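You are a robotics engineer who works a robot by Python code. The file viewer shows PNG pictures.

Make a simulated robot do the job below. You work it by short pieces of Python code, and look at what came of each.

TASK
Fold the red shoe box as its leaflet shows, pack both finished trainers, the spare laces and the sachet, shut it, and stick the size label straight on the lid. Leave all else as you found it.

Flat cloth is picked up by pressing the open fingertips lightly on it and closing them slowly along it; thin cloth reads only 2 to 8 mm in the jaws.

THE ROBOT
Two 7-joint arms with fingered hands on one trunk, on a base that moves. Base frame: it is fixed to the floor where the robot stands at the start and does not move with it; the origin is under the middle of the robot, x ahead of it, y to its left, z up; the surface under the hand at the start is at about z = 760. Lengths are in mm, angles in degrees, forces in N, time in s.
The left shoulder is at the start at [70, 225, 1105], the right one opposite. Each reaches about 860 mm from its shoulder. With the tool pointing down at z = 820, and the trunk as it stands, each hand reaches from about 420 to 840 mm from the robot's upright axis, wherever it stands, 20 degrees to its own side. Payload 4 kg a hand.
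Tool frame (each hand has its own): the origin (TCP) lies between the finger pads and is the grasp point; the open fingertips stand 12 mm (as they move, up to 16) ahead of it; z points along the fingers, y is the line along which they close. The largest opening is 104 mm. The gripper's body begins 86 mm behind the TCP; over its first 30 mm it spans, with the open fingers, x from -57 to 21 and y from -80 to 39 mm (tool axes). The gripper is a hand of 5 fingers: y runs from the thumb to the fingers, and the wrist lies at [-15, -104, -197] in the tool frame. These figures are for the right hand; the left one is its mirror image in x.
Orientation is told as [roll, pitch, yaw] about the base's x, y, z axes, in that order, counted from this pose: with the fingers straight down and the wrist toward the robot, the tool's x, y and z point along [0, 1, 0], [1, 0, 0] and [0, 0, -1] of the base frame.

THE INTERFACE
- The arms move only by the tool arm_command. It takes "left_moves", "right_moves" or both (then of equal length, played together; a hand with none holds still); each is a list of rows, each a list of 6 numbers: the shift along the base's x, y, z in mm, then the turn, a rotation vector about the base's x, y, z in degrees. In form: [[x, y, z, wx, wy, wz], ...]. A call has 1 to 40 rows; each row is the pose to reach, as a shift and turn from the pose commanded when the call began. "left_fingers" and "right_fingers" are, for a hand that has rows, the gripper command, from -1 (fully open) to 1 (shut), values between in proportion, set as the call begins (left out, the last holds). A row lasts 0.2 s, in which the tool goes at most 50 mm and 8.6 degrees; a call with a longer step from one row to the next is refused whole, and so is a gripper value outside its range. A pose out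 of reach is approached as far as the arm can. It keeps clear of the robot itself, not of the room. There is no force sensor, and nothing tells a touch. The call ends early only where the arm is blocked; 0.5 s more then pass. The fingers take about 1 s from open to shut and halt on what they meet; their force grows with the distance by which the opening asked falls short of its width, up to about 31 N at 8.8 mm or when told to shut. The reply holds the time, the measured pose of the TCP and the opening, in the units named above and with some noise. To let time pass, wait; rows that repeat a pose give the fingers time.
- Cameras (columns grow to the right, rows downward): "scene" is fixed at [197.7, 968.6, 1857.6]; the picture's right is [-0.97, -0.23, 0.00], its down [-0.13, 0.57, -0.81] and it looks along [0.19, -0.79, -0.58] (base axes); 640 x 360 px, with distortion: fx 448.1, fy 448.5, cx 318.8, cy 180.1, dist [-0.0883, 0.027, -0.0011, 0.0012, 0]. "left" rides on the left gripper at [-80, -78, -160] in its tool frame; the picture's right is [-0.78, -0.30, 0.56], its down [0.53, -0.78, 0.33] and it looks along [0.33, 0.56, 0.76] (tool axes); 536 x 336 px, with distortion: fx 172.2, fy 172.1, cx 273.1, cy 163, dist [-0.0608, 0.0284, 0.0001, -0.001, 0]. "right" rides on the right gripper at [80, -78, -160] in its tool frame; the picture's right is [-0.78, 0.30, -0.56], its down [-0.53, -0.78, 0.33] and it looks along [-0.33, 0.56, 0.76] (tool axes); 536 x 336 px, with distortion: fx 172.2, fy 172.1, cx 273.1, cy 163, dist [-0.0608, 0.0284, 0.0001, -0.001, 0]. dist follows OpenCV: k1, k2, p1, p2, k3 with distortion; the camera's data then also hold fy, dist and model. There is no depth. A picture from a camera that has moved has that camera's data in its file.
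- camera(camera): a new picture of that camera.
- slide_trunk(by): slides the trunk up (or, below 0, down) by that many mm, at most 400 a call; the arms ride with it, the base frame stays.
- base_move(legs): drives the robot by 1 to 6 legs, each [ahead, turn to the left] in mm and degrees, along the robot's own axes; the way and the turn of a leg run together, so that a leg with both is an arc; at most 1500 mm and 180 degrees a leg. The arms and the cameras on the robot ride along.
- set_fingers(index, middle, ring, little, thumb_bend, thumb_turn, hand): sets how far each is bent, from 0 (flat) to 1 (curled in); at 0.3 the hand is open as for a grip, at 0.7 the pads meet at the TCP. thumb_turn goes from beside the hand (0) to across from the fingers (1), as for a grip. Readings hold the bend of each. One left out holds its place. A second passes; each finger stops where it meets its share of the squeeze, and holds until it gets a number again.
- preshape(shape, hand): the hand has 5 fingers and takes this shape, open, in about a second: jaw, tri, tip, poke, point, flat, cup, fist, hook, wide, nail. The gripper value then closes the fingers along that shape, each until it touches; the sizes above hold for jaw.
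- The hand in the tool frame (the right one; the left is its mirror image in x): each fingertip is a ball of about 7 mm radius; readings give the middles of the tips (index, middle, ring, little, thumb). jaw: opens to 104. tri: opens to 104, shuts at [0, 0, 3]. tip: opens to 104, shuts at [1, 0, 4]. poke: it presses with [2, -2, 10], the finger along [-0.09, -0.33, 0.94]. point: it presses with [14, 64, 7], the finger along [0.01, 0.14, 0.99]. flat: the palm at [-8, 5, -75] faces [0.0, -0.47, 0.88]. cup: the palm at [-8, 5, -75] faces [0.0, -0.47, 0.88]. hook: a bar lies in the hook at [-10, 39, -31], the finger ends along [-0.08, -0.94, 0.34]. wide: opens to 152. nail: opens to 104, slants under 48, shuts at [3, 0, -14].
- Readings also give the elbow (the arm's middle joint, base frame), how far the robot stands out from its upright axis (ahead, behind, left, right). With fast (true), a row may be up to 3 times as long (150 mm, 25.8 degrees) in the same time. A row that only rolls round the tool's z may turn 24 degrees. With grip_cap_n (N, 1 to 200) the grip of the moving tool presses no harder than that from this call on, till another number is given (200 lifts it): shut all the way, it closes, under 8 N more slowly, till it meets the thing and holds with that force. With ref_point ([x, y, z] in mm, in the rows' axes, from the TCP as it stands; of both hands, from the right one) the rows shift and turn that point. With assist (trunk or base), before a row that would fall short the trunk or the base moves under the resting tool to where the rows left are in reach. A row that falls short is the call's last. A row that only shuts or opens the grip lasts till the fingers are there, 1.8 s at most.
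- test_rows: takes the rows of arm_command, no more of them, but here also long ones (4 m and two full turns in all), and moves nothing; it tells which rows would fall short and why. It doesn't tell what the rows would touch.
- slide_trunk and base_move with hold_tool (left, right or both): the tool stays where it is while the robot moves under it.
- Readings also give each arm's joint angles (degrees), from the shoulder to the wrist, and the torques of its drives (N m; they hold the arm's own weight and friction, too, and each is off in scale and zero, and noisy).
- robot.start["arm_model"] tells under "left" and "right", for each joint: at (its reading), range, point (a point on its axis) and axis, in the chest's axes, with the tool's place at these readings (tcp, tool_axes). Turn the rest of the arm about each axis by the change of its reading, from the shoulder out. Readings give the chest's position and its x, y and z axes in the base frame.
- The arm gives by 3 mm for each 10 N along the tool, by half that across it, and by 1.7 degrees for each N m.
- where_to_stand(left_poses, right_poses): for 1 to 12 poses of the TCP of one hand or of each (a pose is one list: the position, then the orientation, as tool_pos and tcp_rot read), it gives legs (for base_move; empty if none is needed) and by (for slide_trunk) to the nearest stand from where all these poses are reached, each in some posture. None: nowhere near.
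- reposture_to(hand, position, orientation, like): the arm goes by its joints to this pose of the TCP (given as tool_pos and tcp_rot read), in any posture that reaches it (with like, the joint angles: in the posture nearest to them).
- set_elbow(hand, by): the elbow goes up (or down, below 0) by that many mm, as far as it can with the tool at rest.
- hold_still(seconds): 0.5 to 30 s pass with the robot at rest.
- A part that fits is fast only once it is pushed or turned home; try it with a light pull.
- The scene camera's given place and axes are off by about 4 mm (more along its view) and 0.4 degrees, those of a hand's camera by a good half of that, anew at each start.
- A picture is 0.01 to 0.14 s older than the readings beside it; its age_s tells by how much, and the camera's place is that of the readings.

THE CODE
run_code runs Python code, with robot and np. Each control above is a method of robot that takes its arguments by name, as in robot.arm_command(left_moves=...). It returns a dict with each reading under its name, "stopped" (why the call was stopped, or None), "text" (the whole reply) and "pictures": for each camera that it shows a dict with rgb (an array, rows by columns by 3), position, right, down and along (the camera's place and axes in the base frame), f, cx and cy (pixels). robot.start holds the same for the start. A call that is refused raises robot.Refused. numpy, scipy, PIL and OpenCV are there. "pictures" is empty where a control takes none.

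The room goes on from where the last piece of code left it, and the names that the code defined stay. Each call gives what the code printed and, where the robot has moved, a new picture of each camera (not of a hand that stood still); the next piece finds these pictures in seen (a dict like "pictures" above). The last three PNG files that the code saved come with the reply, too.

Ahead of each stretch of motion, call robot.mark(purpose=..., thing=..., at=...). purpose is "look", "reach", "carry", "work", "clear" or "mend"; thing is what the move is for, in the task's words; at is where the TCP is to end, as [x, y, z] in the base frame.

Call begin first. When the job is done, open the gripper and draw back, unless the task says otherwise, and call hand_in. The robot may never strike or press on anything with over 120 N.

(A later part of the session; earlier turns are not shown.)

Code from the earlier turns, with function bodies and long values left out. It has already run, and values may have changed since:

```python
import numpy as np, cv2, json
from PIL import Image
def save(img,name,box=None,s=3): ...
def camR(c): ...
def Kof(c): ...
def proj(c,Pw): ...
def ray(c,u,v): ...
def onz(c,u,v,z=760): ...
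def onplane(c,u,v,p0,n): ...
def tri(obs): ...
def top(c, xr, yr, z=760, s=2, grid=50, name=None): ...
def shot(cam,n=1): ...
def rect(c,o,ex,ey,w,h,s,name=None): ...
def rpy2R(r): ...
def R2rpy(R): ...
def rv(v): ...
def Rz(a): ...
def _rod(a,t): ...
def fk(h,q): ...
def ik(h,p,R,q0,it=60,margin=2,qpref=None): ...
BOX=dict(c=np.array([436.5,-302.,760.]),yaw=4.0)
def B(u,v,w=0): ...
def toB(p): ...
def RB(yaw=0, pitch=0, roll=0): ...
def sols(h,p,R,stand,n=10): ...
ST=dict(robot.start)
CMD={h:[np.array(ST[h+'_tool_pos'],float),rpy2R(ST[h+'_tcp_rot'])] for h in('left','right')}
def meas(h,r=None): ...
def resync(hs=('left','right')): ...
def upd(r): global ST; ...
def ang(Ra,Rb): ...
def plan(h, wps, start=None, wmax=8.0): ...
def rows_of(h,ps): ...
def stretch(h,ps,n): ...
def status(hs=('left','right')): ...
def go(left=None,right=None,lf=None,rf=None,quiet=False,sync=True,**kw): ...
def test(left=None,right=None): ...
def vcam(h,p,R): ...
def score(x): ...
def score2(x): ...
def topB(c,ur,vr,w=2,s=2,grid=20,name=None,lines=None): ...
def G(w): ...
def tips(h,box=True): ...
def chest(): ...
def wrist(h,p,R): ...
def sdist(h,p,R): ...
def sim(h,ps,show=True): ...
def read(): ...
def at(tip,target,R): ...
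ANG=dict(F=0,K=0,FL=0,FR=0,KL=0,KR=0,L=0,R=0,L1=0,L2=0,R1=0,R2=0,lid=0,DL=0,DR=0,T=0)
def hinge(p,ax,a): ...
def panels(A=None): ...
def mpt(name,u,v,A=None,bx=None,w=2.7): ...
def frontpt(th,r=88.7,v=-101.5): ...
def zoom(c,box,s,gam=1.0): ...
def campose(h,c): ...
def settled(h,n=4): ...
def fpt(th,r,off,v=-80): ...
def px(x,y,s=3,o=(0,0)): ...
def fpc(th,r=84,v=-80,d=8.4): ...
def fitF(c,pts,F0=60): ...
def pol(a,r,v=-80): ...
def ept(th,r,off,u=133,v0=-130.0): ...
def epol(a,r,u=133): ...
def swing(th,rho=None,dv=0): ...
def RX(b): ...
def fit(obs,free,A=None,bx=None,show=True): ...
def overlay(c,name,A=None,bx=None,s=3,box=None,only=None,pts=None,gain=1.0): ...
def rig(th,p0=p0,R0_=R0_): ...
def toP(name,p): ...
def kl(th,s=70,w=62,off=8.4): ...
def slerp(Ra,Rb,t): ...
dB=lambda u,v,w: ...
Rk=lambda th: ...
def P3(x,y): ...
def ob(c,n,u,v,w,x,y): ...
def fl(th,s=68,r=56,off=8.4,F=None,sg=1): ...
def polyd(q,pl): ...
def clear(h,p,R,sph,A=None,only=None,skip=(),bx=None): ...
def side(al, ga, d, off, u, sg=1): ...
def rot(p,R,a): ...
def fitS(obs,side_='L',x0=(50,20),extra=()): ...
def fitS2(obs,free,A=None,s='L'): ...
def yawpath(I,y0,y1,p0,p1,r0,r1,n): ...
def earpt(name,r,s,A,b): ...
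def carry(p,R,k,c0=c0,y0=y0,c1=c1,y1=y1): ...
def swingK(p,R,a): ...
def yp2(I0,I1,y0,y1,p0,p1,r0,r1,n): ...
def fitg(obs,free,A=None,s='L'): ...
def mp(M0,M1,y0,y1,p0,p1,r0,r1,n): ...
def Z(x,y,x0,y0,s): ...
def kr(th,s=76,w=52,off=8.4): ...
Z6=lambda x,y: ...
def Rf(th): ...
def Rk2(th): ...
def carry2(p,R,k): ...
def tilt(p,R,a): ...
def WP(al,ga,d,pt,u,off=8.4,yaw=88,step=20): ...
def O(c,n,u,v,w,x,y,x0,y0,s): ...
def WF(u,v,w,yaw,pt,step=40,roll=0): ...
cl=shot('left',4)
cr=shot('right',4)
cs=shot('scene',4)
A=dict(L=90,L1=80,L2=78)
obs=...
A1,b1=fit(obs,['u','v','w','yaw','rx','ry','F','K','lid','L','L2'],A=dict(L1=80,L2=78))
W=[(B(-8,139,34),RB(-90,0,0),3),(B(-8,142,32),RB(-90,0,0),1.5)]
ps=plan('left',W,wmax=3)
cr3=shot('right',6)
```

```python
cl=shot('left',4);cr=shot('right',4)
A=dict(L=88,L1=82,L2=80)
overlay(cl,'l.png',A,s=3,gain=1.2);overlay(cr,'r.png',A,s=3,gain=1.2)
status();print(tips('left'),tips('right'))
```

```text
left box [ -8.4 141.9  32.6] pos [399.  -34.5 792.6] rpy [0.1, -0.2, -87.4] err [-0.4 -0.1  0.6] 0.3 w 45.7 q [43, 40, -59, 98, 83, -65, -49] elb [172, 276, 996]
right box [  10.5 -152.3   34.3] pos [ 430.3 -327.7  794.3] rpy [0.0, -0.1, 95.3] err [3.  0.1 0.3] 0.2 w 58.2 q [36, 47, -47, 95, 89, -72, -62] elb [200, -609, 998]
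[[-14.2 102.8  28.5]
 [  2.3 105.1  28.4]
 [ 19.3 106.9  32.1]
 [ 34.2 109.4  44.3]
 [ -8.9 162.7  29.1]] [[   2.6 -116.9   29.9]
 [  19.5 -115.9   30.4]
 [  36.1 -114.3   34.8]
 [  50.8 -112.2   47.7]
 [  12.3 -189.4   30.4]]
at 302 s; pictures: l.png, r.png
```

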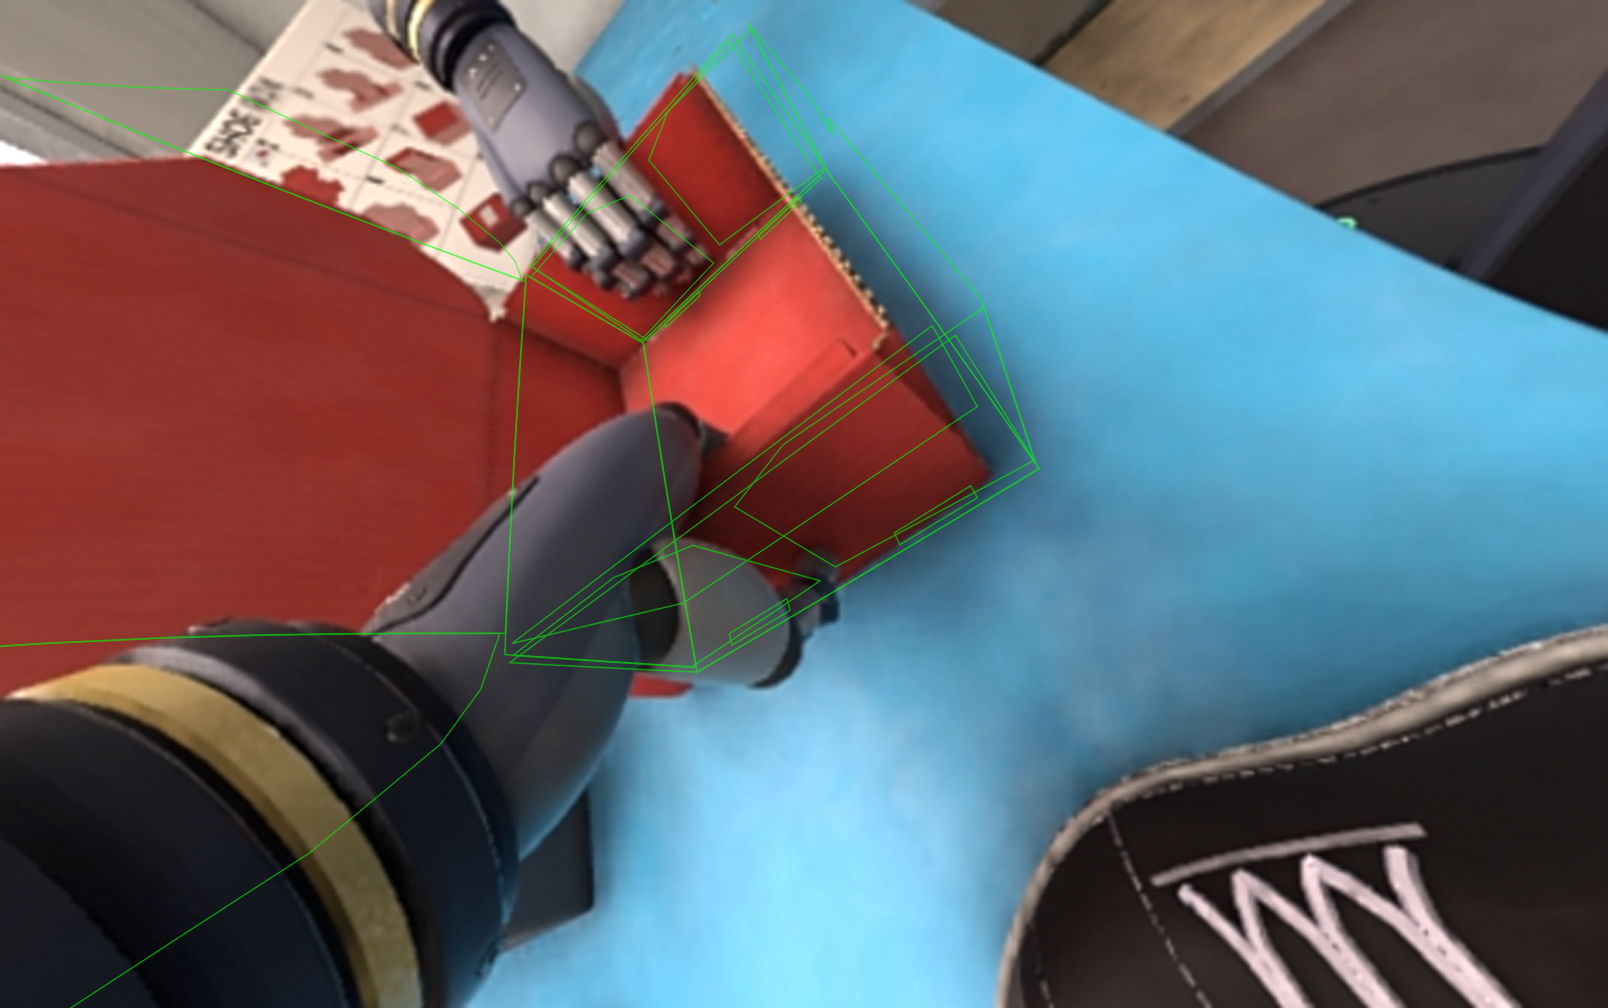

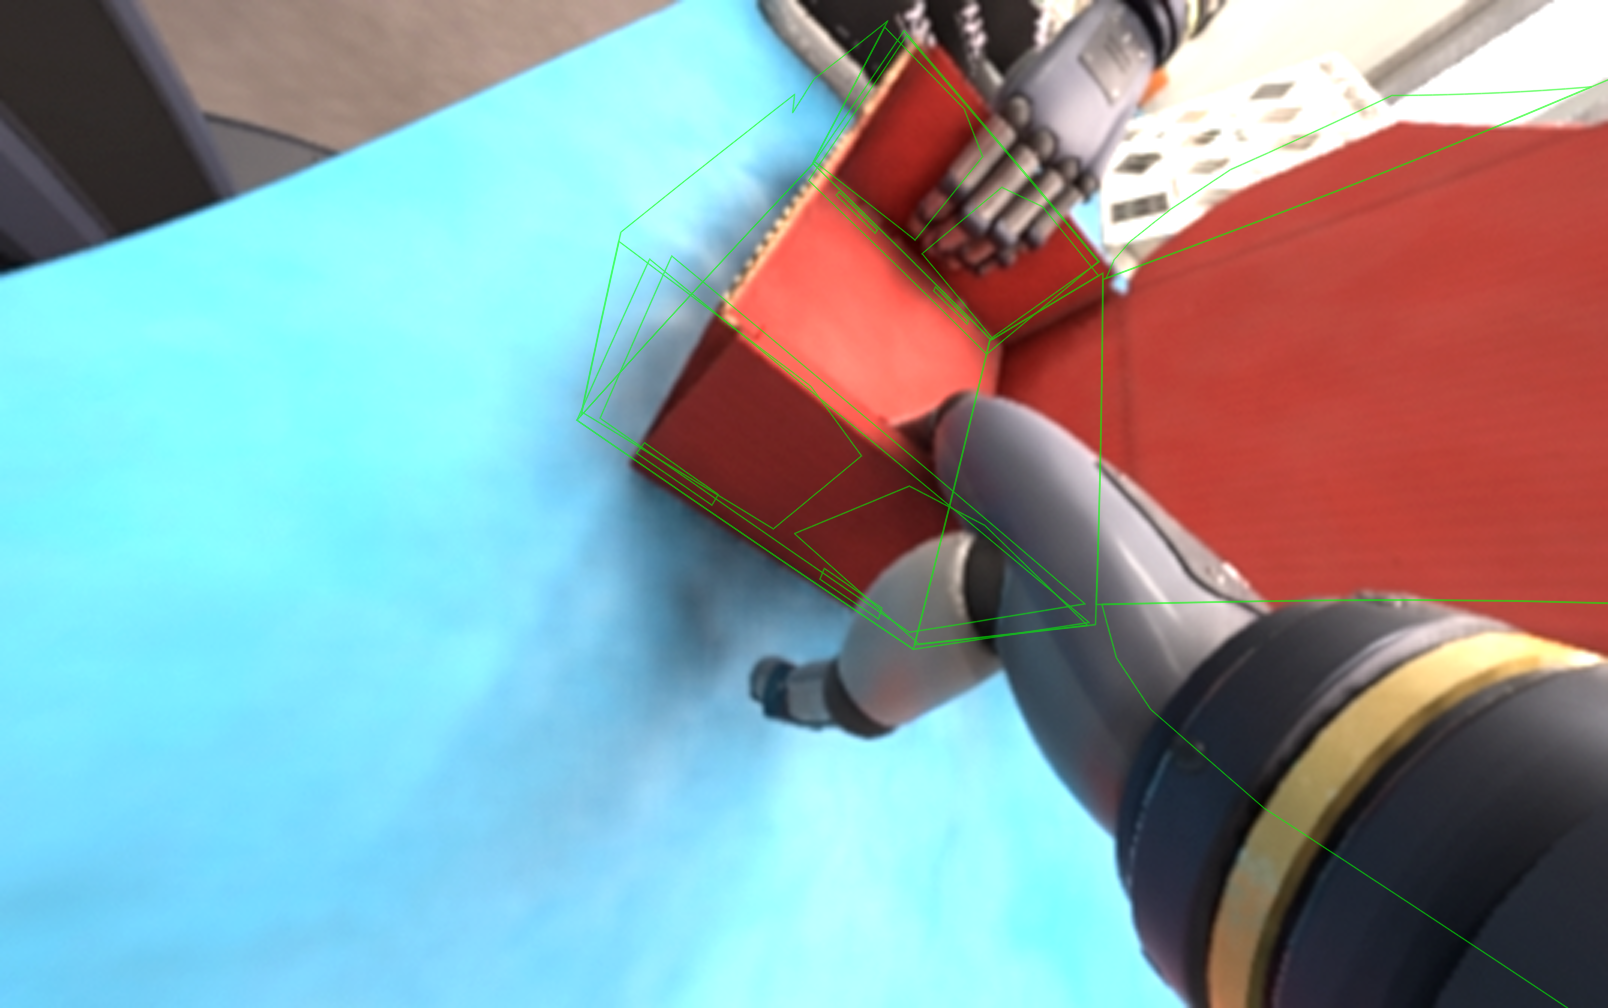

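```python
obs=[ob(cl,'base',-92,133,0,991,474),ob(cl,'F',-183,130.5,1.4,890,322),ob(cl,'F',-183,-130.5,1.4,695,68),ob(cl,'base',89,-124,2.7,620,372),ob(cl,'lid',183,-124,1.4,498,320),ob(cl,'L',-92,225,0,880,352),ob(cl,'DR',328,-204,1.4,188,157),ob(cl,'base',92,133,0,688,693),
ob(cr,'base',-92,-133,0,630,463),ob(cr,'F',-183,-130.5,1.4,722,305),ob(cr,'F',-183,130.5,1.4,915,38),ob(cr,'lid',183,124,1.4,1124,293),ob(cr,'DL',328,204,1.4,1402,122),ob(cr,'L2',86,322,1.4,1003,348)]
A1,b1=fit(obs,['u','v','w','yaw','rx','ry','F','K','lid','L','L2'],A=dict(L1=84,L2=78))
overlay(cl,'l.png',A1,b1,s=3,gain=1.2);overlay(cr,'r.png',A1,b1,s=3,gain=1.2)
c2=shot('right');print(np.abs(c2['rgb'].astype(float)-cr['rgb']).mean())
cs=shot('scene',3);save(cs['rgb'],'s.png',(220,110,420,290),6)
```

```text
{'u': 20.5, 'v': 0.5, 'w': 4.0, 'yaw': 2.8, 'rx': -0.0, 'ry': 1.3, 'F': 85.7, 'K': 82.3, 'lid': -9.4, 'L': 88.9, 'L2': 92.5} c [ 433.8 -174.6  764. ] yaw 5.3 res [ 1.9  0.5  1.9  0.  -0.1 -3.7  0.3 -1.1 -1.6 -0.5  0.3 -0.2  2.4 -0.8
 -3.2 -0.3  1.7  0.3  1.7  1.7  0.9  0.5 -0.2  0.9 -0.1  0.3 -1.1 -0.1]
1.0562662876095712
at 302 s; pictures: l.png, r.png, s.png
```

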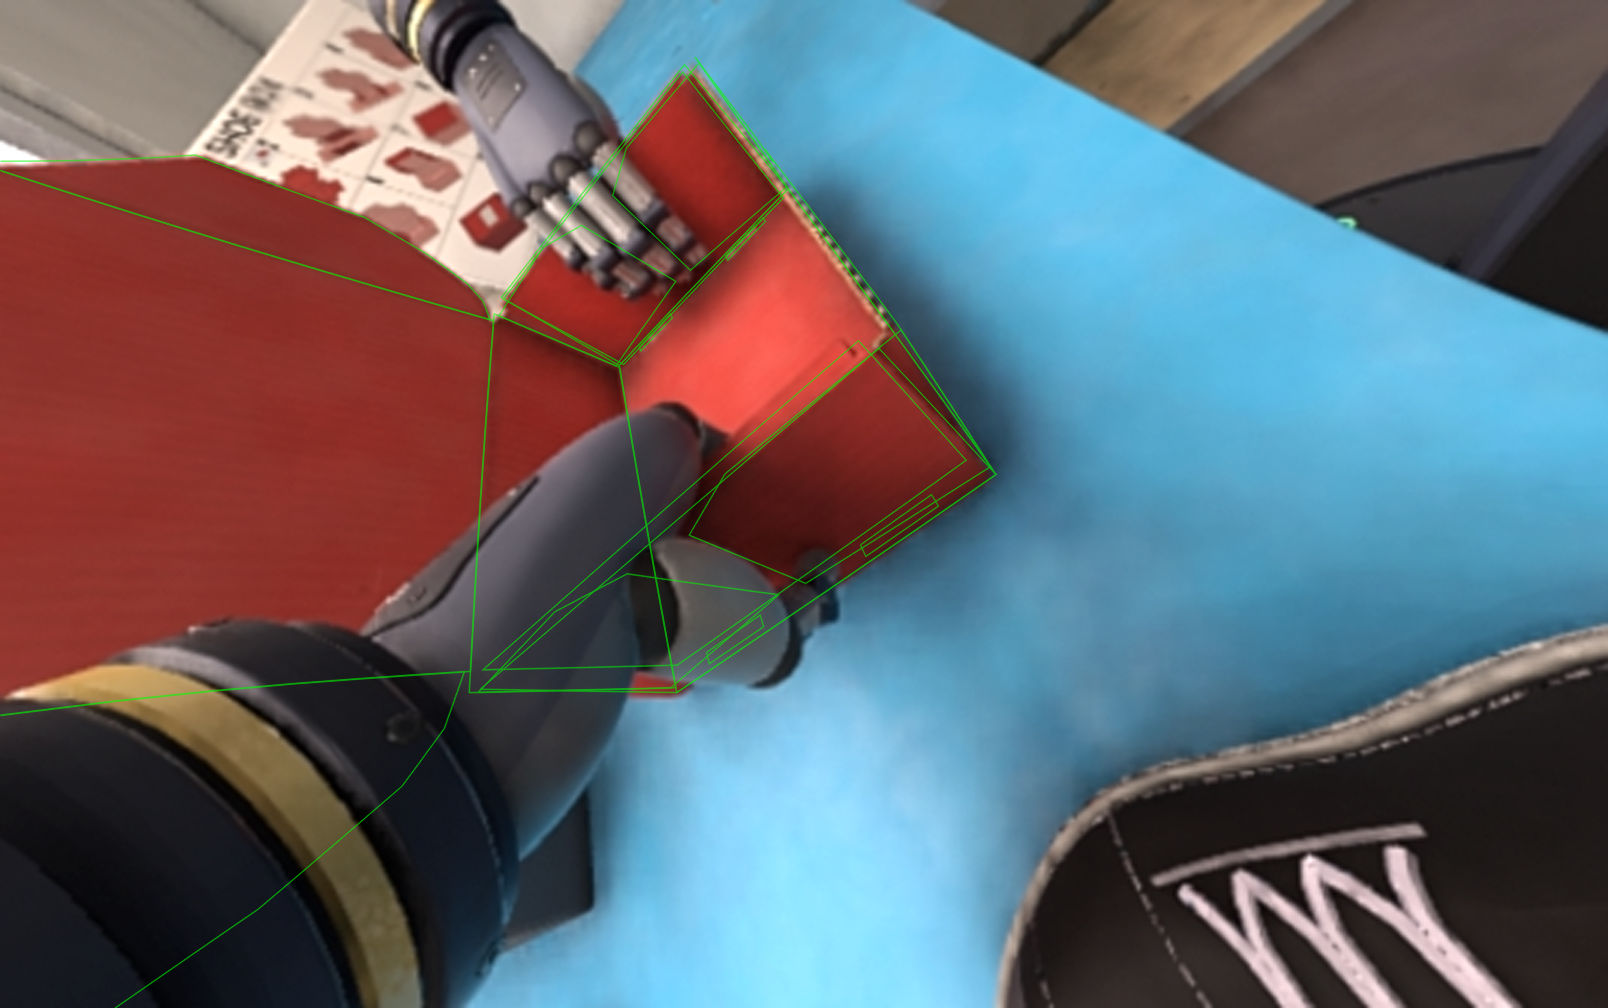

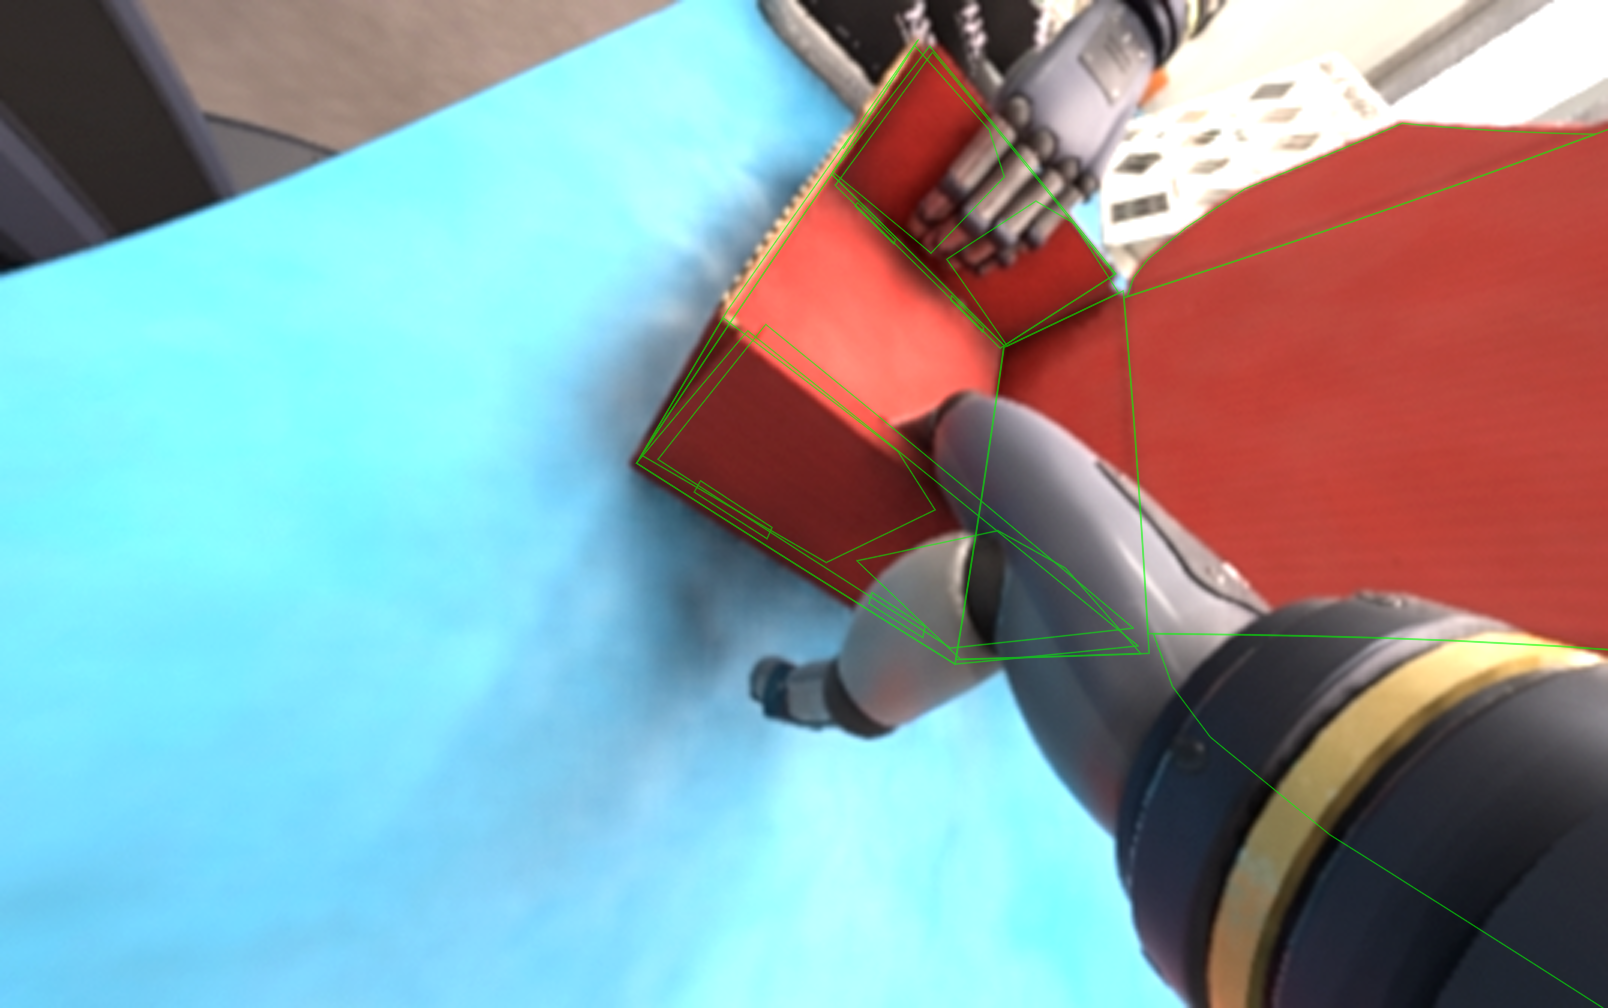

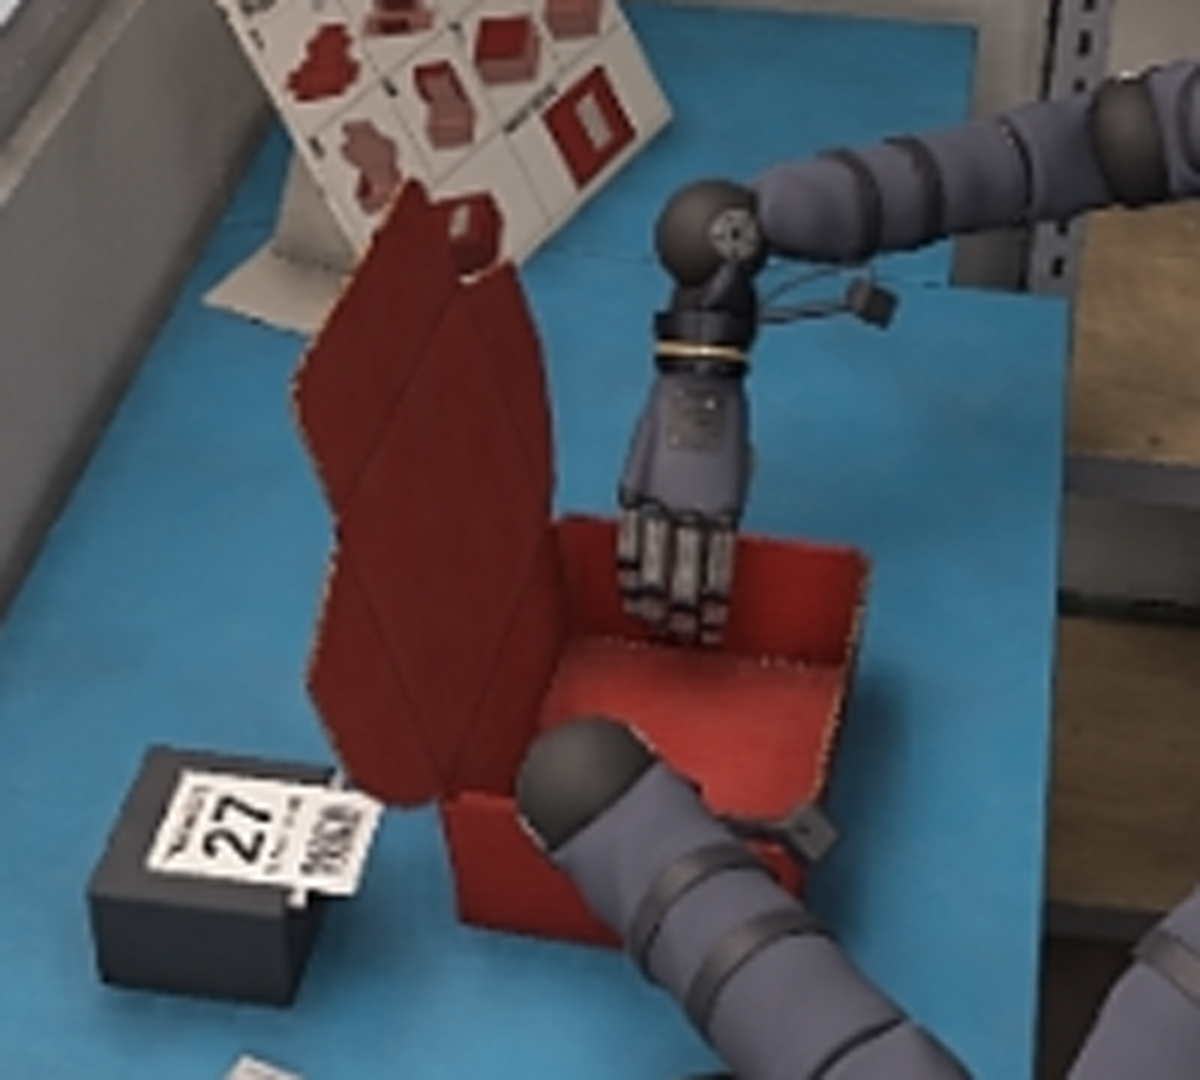

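```python
BOX['c']=np.r_[b1['c'][:2],760.];BOX['yaw']=b1['yaw'];ANG.update(F=85,K=84,lid=-11)
print([onz(cs,*p,z).round(0) for p in [(284.2,243.3),(278.7,258.8)] for z in (845,855)] if True else '')
status();
p=toB(CMD['left'][0]);W=[(B(p[0],p[1],31),RB(-90,0,0),1)]
robot.mark(purpose='mend',thing='left inner wall of the shoe box (tabs had not caught)',at=W[-1][0].round().tolist())
go(left=plan('left',W,wmax=1.0),lf=1,grip_cap_n=30);print(tips('left'),ST['left_bend'])
if ST['left_gripper_width']>18:
    go(left=[tuple(CMD['left'])],lf=1,grip_cap_n=31);print(tips('left'),ST['left_bend'])
cr3=shot('right',6);Image.fromarray(zoom(cr3,(265,10,385,130),10,0.7)).save('r.png')
```

```text
[array([551., -39., 845.]), array([548., -29., 855.]), array([548.,  32., 845.]), array([544.,  42., 855.])]
left box [-21.8 142.7  32.6] pos [399.  -34.5 792.6] rpy [0.1, -0.2, -87.4] err [-0.4 -0.   0.6] 0.3 w 45.7 q [43, 40, -59, 98, 83, -65, -49] elb [172, 276, 996]
right box [ -17.5 -152.1   34.3] pos [ 430.3 -327.7  794.3] rpy [0.0, -0.1, 95.3] err [ 3.  -0.1  0.3] 0.2 w 58.2 q [36, 47, -47, 95, 89, -72, -62] elb [200, -609, 998]
left box [-21.4 142.1  30.9] pos [399.5 -35.1 790.9] rpy [0.0, 0.2, -85.0] err [ 0.  -0.7 -0.1] 0.3 w 23.2 q [43, 41, -60, 99, 82, -63, -46] elb [176, 278, 999]
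[[-27.8 118.5  27.9]
 [-10.7 118.2  27.9]
 [  6.1 118.   30.8]
 [ 22.  112.6  42.5]
 [-24.  136.7  33.9]] [0.58, 0.58, 0.58, 0.56, 0.79, 1.0]
left box [-21.3 142.   31. ] pos [399.6 -35.2 791. ] rpy [0.0, 0.2, -85.1] err [ 0.1 -0.8  0. ] 0.4 w 22.4 q [43, 41, -60, 99, 82, -63, -46] elb [172, 275, 997]
[[-27.8 118.4  28. ]
 [-10.7 118.1  28. ]
 [  6.1 117.8  30.9]
 [ 20.6 114.8  43.5]
 [-23.7 136.5  34. ]] [0.58, 0.58, 0.58, 0.57, 0.77, 1.0]
at 303 s; pictures: scene, left, r.png
```

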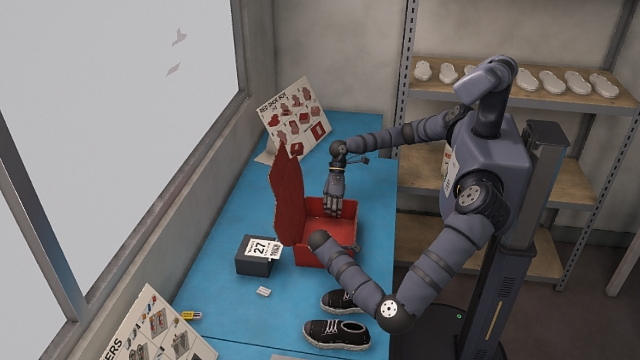

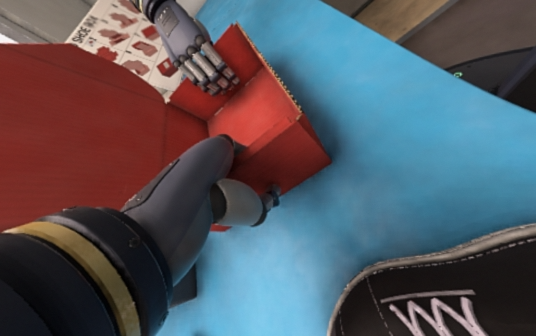

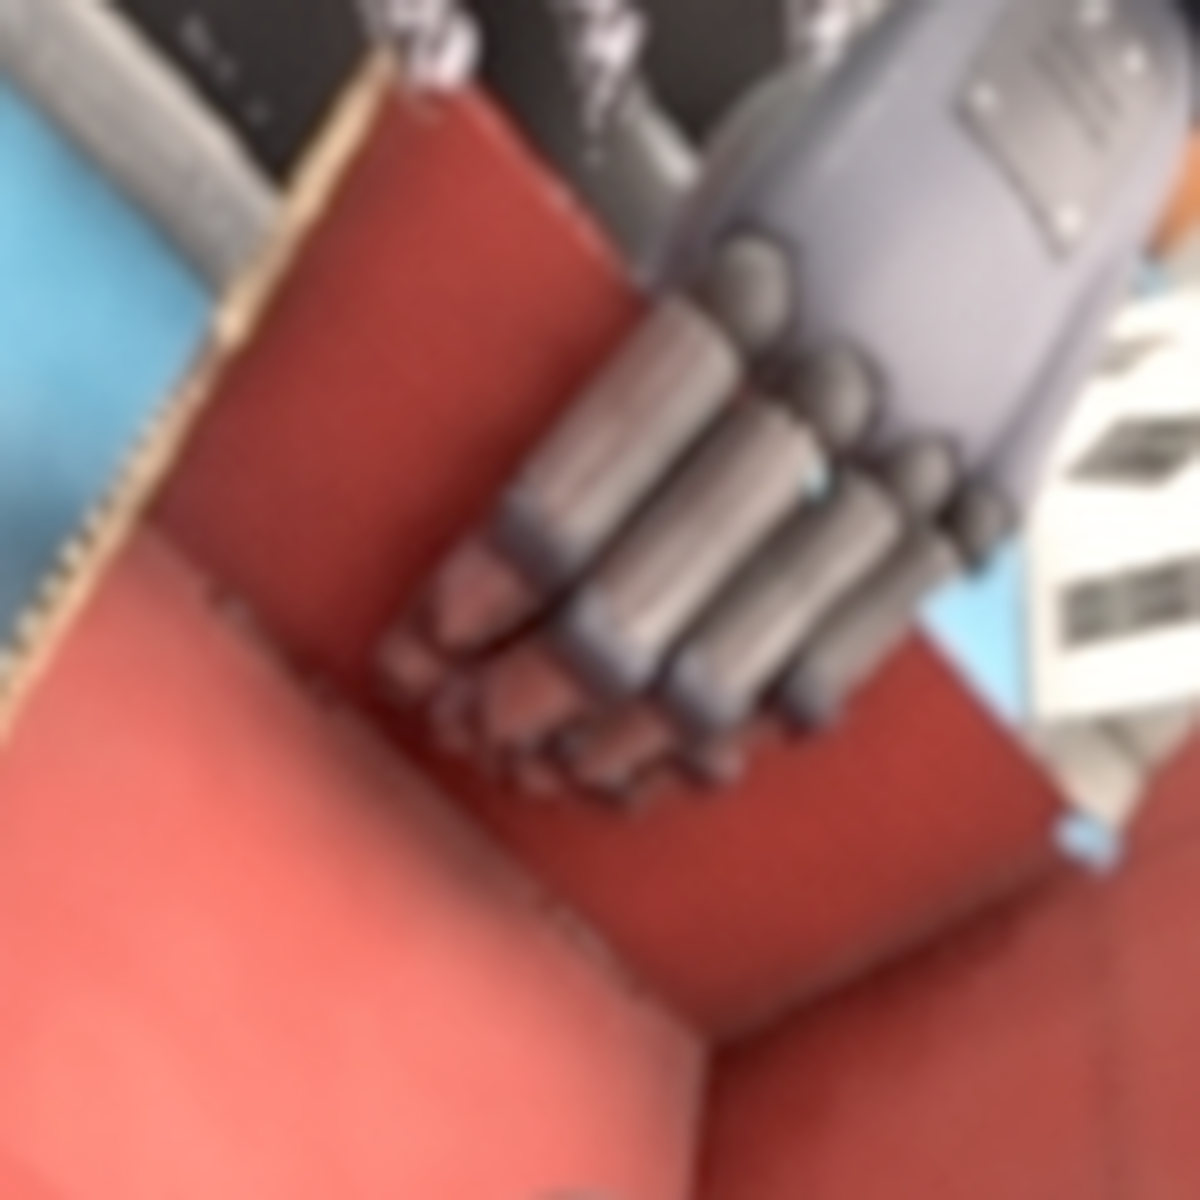

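```python
p=toB(CMD['left'][0]);W=[(B(p[0],p[1]+1,19),RB(-90,0,0),3)]
robot.mark(purpose='work',thing='tabs of the left inner wall into their slots',at=W[-1][0].round().tolist())
go(left=plan('left',W));print(tips('left'),ST['left_bend'])
cr4=shot('right',6);Image.fromarray(np.hstack([zoom(cr3,(270,50,345,125),10,0.7),zoom(cr4,(270,50,345,125),10,0.7)])).save('r.png')
cl=shot('left',4);overlay(cl,'l.png',s=3,gain=1.2);status(['right'])
```

```text
left box [-20.6 140.8  28.4] pos [400.4 -36.3 788.4] rpy [0.6, -0.9, -84.9] err [ 0.8 -3.   9.4] 1.1 w 20.4 q [42, 41, -60, 98, 82, -62, -48] elb [173, 277, 993]
[[-24.9 117.7  25.4]
 [ -9.5 117.5  27. ]
 [  6.3 116.9  29.3]
 [ 21.8 114.5  40.9]
 [-21.7 135.6  30. ]] [0.58, 0.59, 0.58, 0.58, 0.78, 1.0]
right box [ -19.3 -152.5   35.3] pos [ 428.6 -328.2  795.3] rpy [-0.2, -0.1, 95.5] err [ 1.2 -0.4  1.3] 0.4 w 58.0 q [36, 47, -47, 95, 89, -72, -63] elb [196, -610, 998]
at 305 s; pictures: scene, left, r.png, l.png
```

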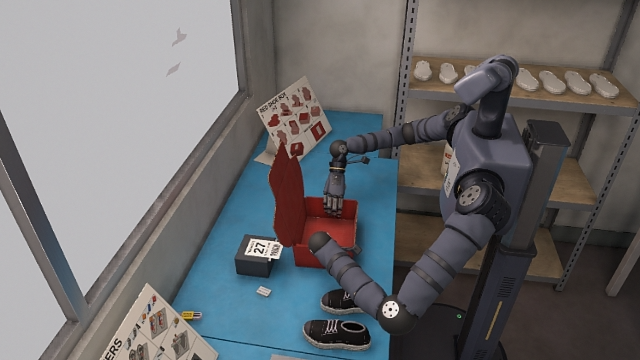

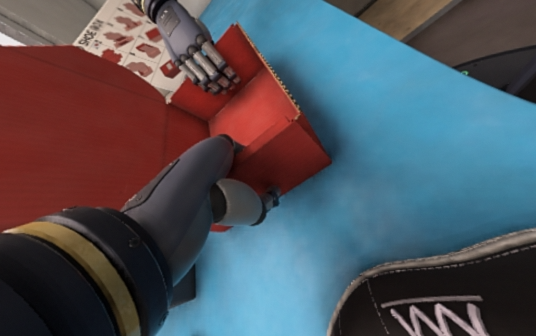

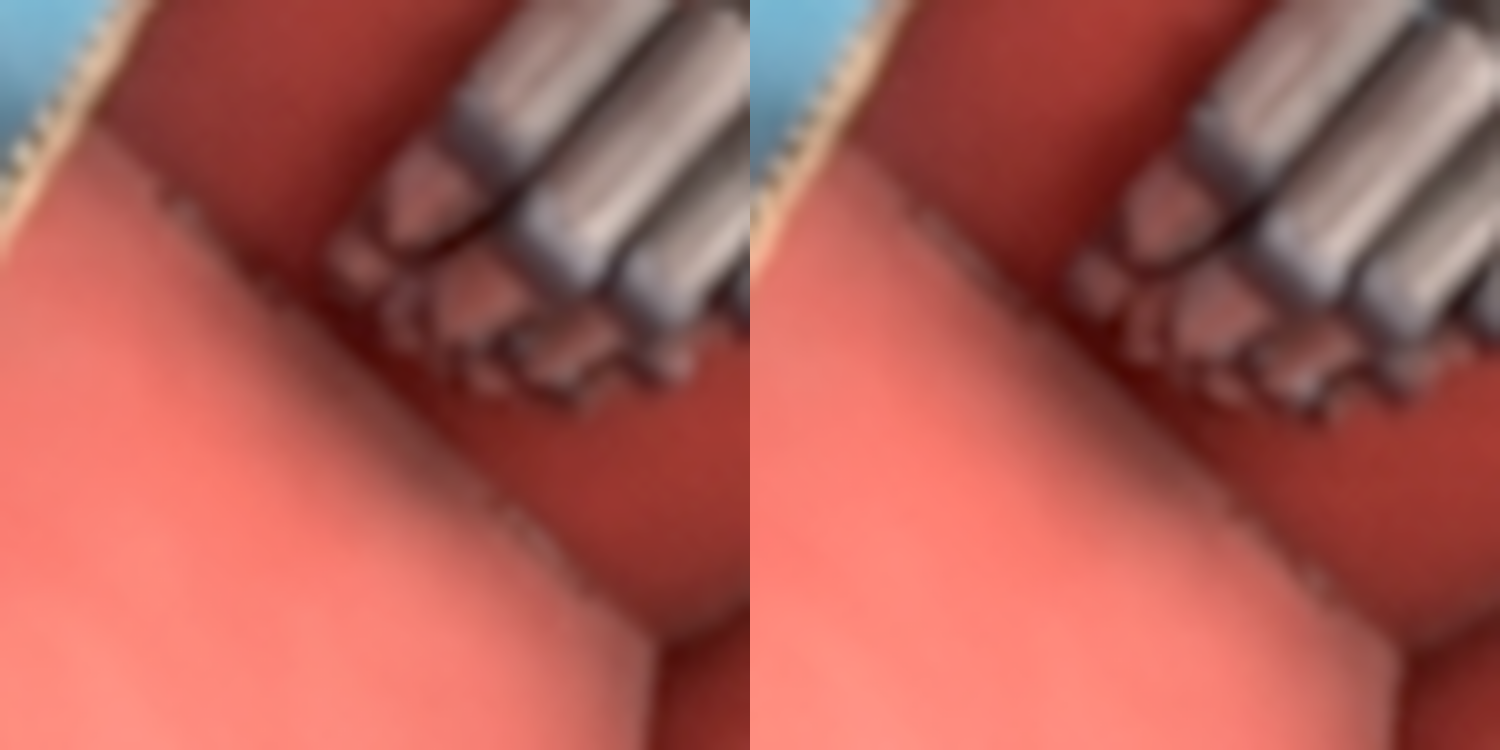

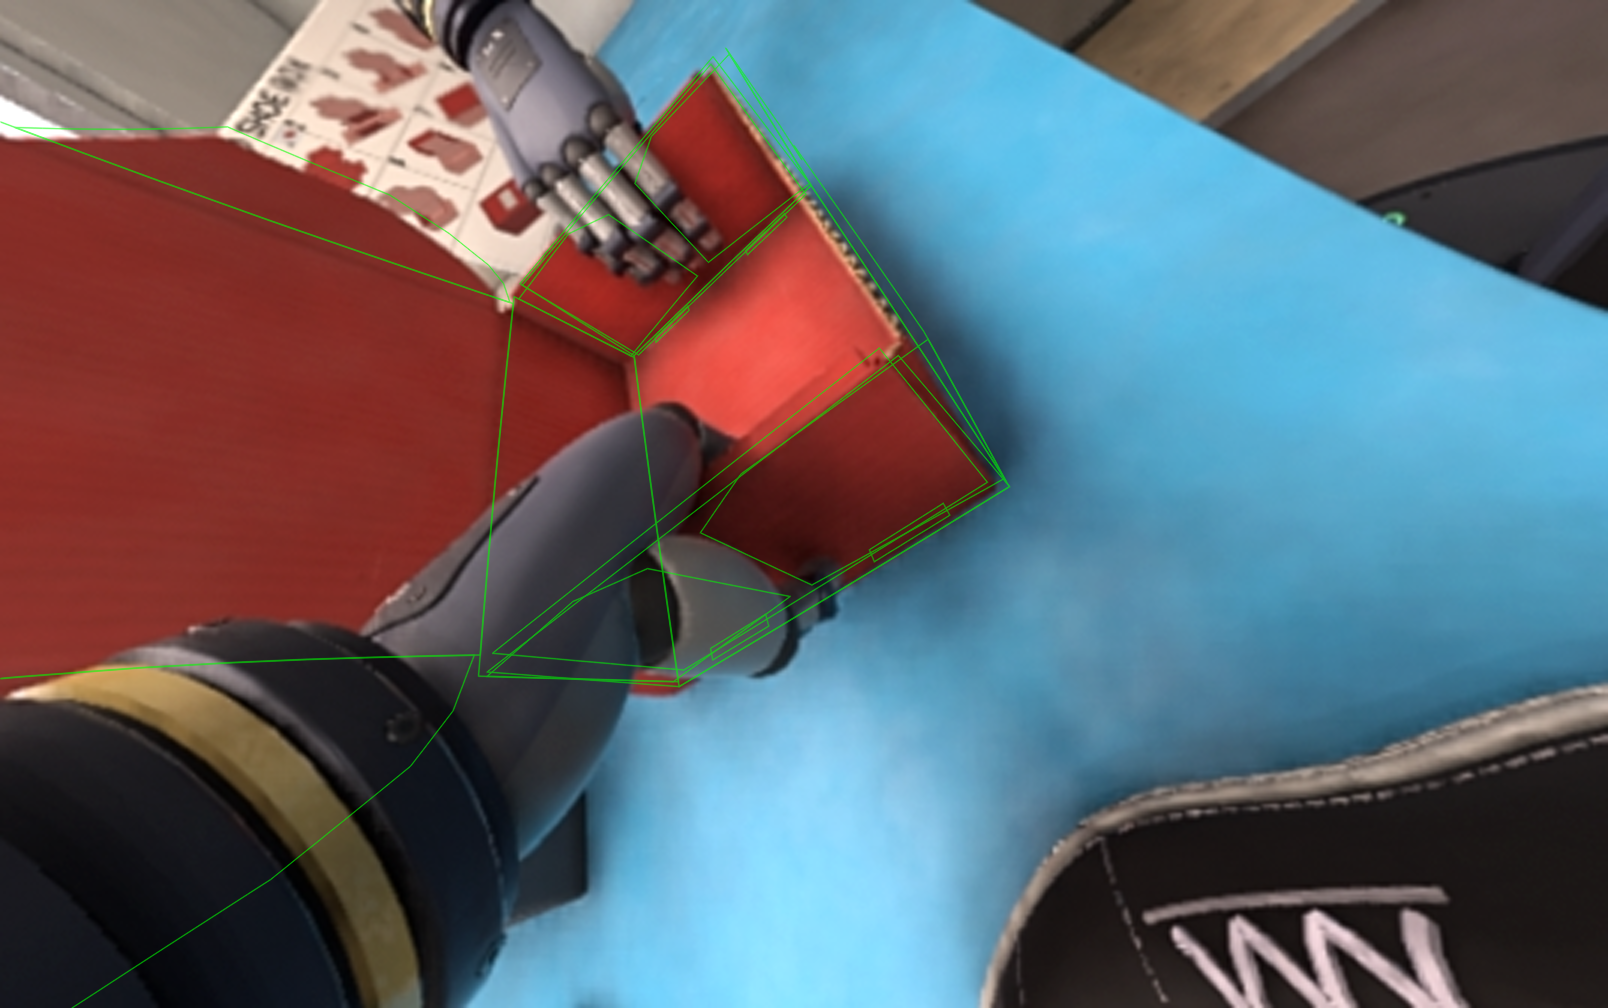

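```python
p=toB(CMD['left'][0]);W=[(B(p[0],p[1]-2,19),RB(-90,0,0),0.5)]
robot.mark(purpose='work',thing='left inner wall: check that the tabs hold',at=W[-1][0].round().tolist())
go(left=plan('left',W),lf=G(56));print(tips('left'),ST['left_bend'])
cr5=shot('right',6);Image.fromarray(np.hstack([zoom(cr4,(270,50,345,125),10,0.7),zoom(cr5,(270,50,345,125),10,0.7)])).save('r.png')
cl=shot('left',4);overlay(cl,'l.png',s=3,gain=1.2);status(['right'])
```

```text
left box [-19.7 141.3  23.6] pos [401.3 -35.7 783.6] rpy [0.7, -0.1, -84.7] err [ 1.7 -0.4  4.6] 0.7 w 57.3 q [42, 40, -60, 98, 81, -62, -47] elb [173, 277, 992]
[[-25.5 106.5  18.9]
 [ -8.4 106.5  19.9]
 [  8.4 105.3  24. ]
 [ 22.1  99.   37.2]
 [-19.2 177.2  20.8]] [0.48, 0.48, 0.49, 0.45, 0.47, 1.0]
right box [ -19.1 -152.3   35.4] pos [ 428.7 -328.   795.4] rpy [-0.2, -0.1, 95.5] err [ 1.4 -0.2  1.4] 0.4 w 58.0 q [36, 47, -47, 95, 89, -71, -62] elb [196, -610, 998]
at 307 s; pictures: scene, left, r.png, l.png
```

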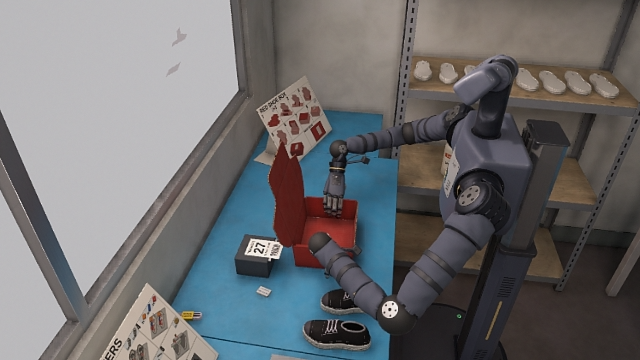

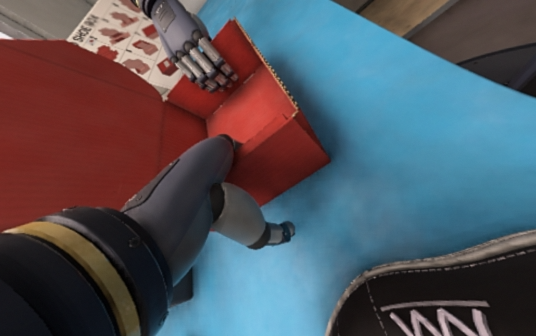

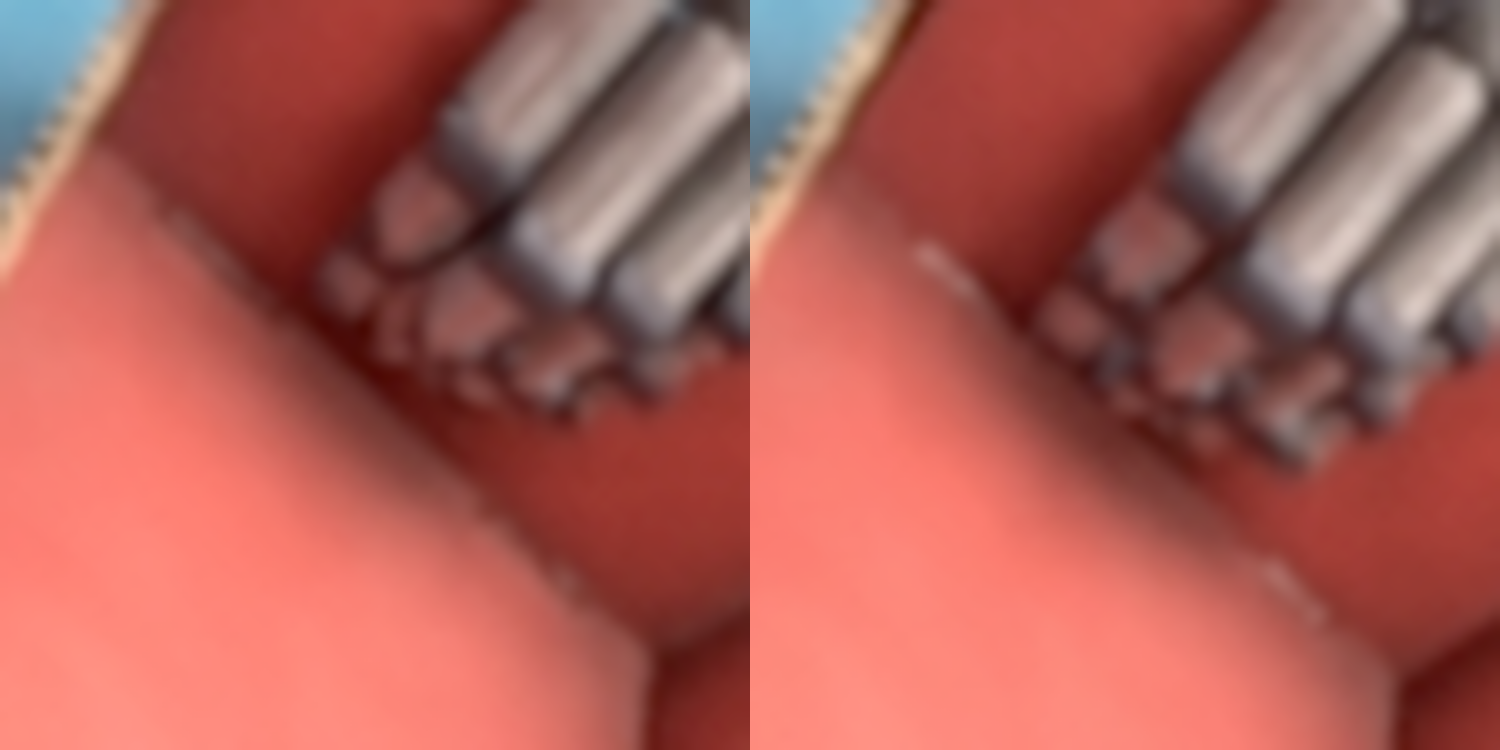

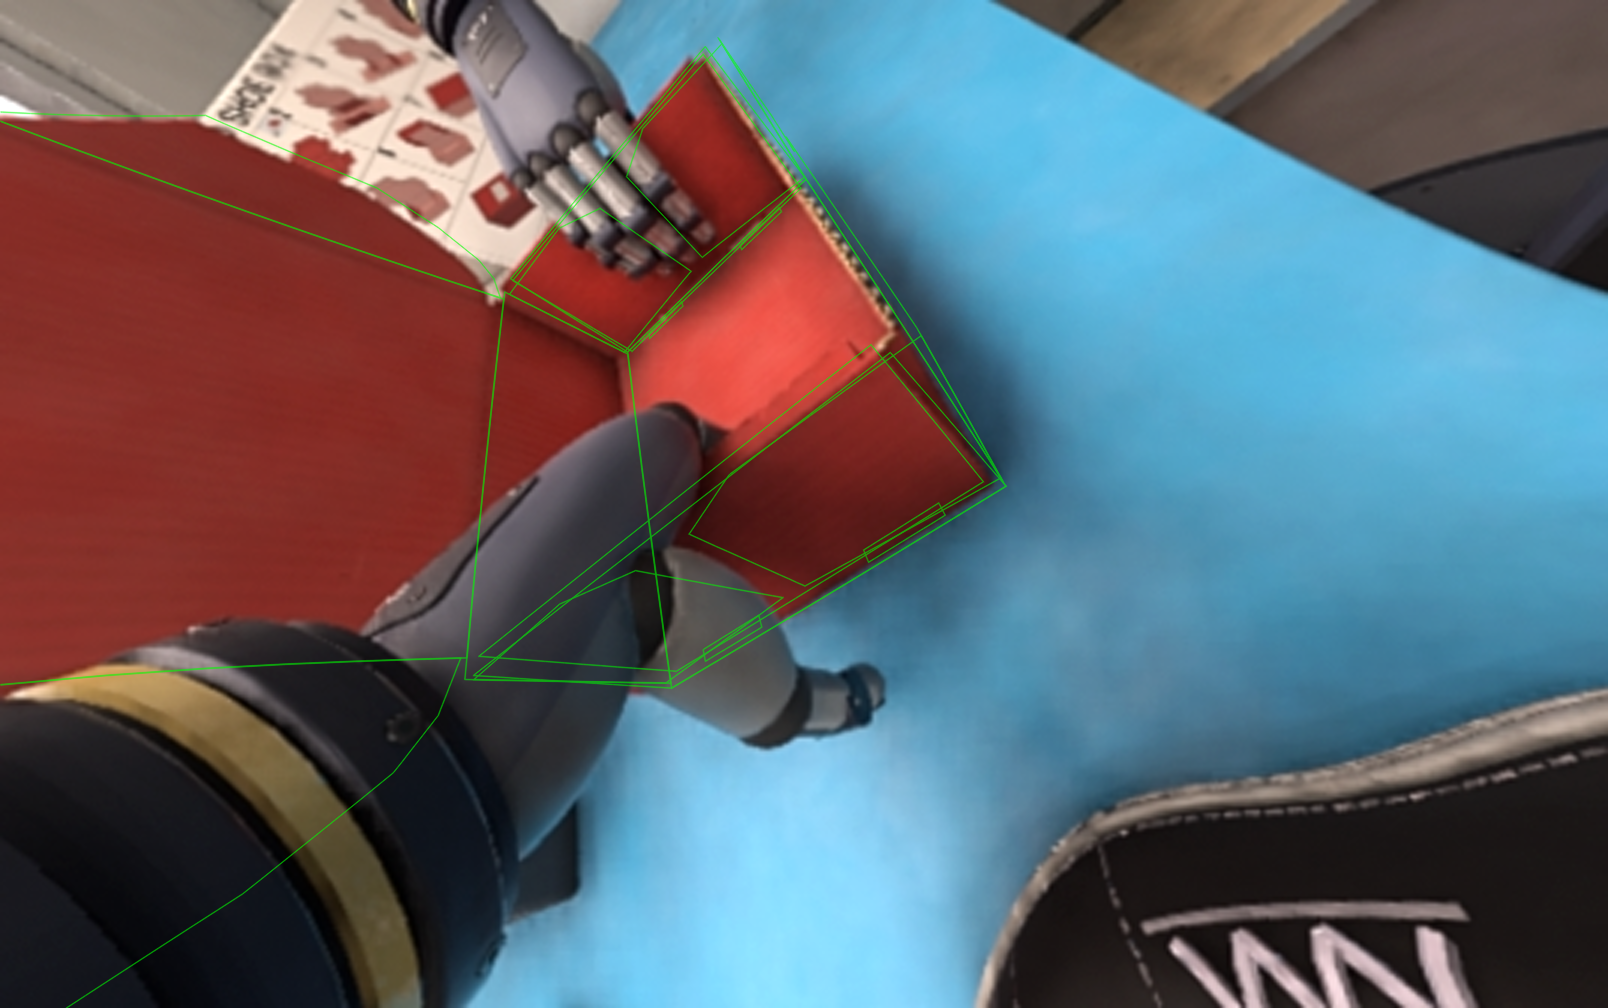

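```python
p=toB(CMD['left'][0]);W=[(B(p[0],p[1]+1,20),RB(-90,0,0),0.4)]
robot.mark(purpose='mend',thing='left inner wall of the shoe box (tabs had not caught)',at=W[-1][0].round().tolist())
go(left=plan('left',W),lf=1,grip_cap_n=20);print(tips('left'),ST['left_bend'])
t=tips('left')
if t[4][1]-t[1][1]>21:
    go(left=[tuple(CMD['left'])],lf=1,grip_cap_n=20);print(tips('left'),ST['left_bend'])
cr6=shot('right',6);Image.fromarray(np.hstack([zoom(cr4,(270,50,345,125),10,0.7),zoom(cr6,(270,50,345,125),10,0.7)])).save('r.png')
```

```text
left box [-20.4 143.3  23. ] pos [400.4 -33.8 783. ] rpy [0.4, 0.6, -85.2] err [1.  0.5 3. ] 0.9 w 16.6 q [43, 40, -61, 98, 81, -63, -47] elb [172, 276, 994]
[[-26.7 118.8  18.6]
 [ -9.1 118.1  19.7]
 [  6.  117.6  22.8]
 [ 21.4 104.4  35. ]
 [-21.7 136.8  21.2]] [0.56, 0.56, 0.57, 0.48, 0.72, 1.0]
at 311 s; pictures: scene, left, r.png
```

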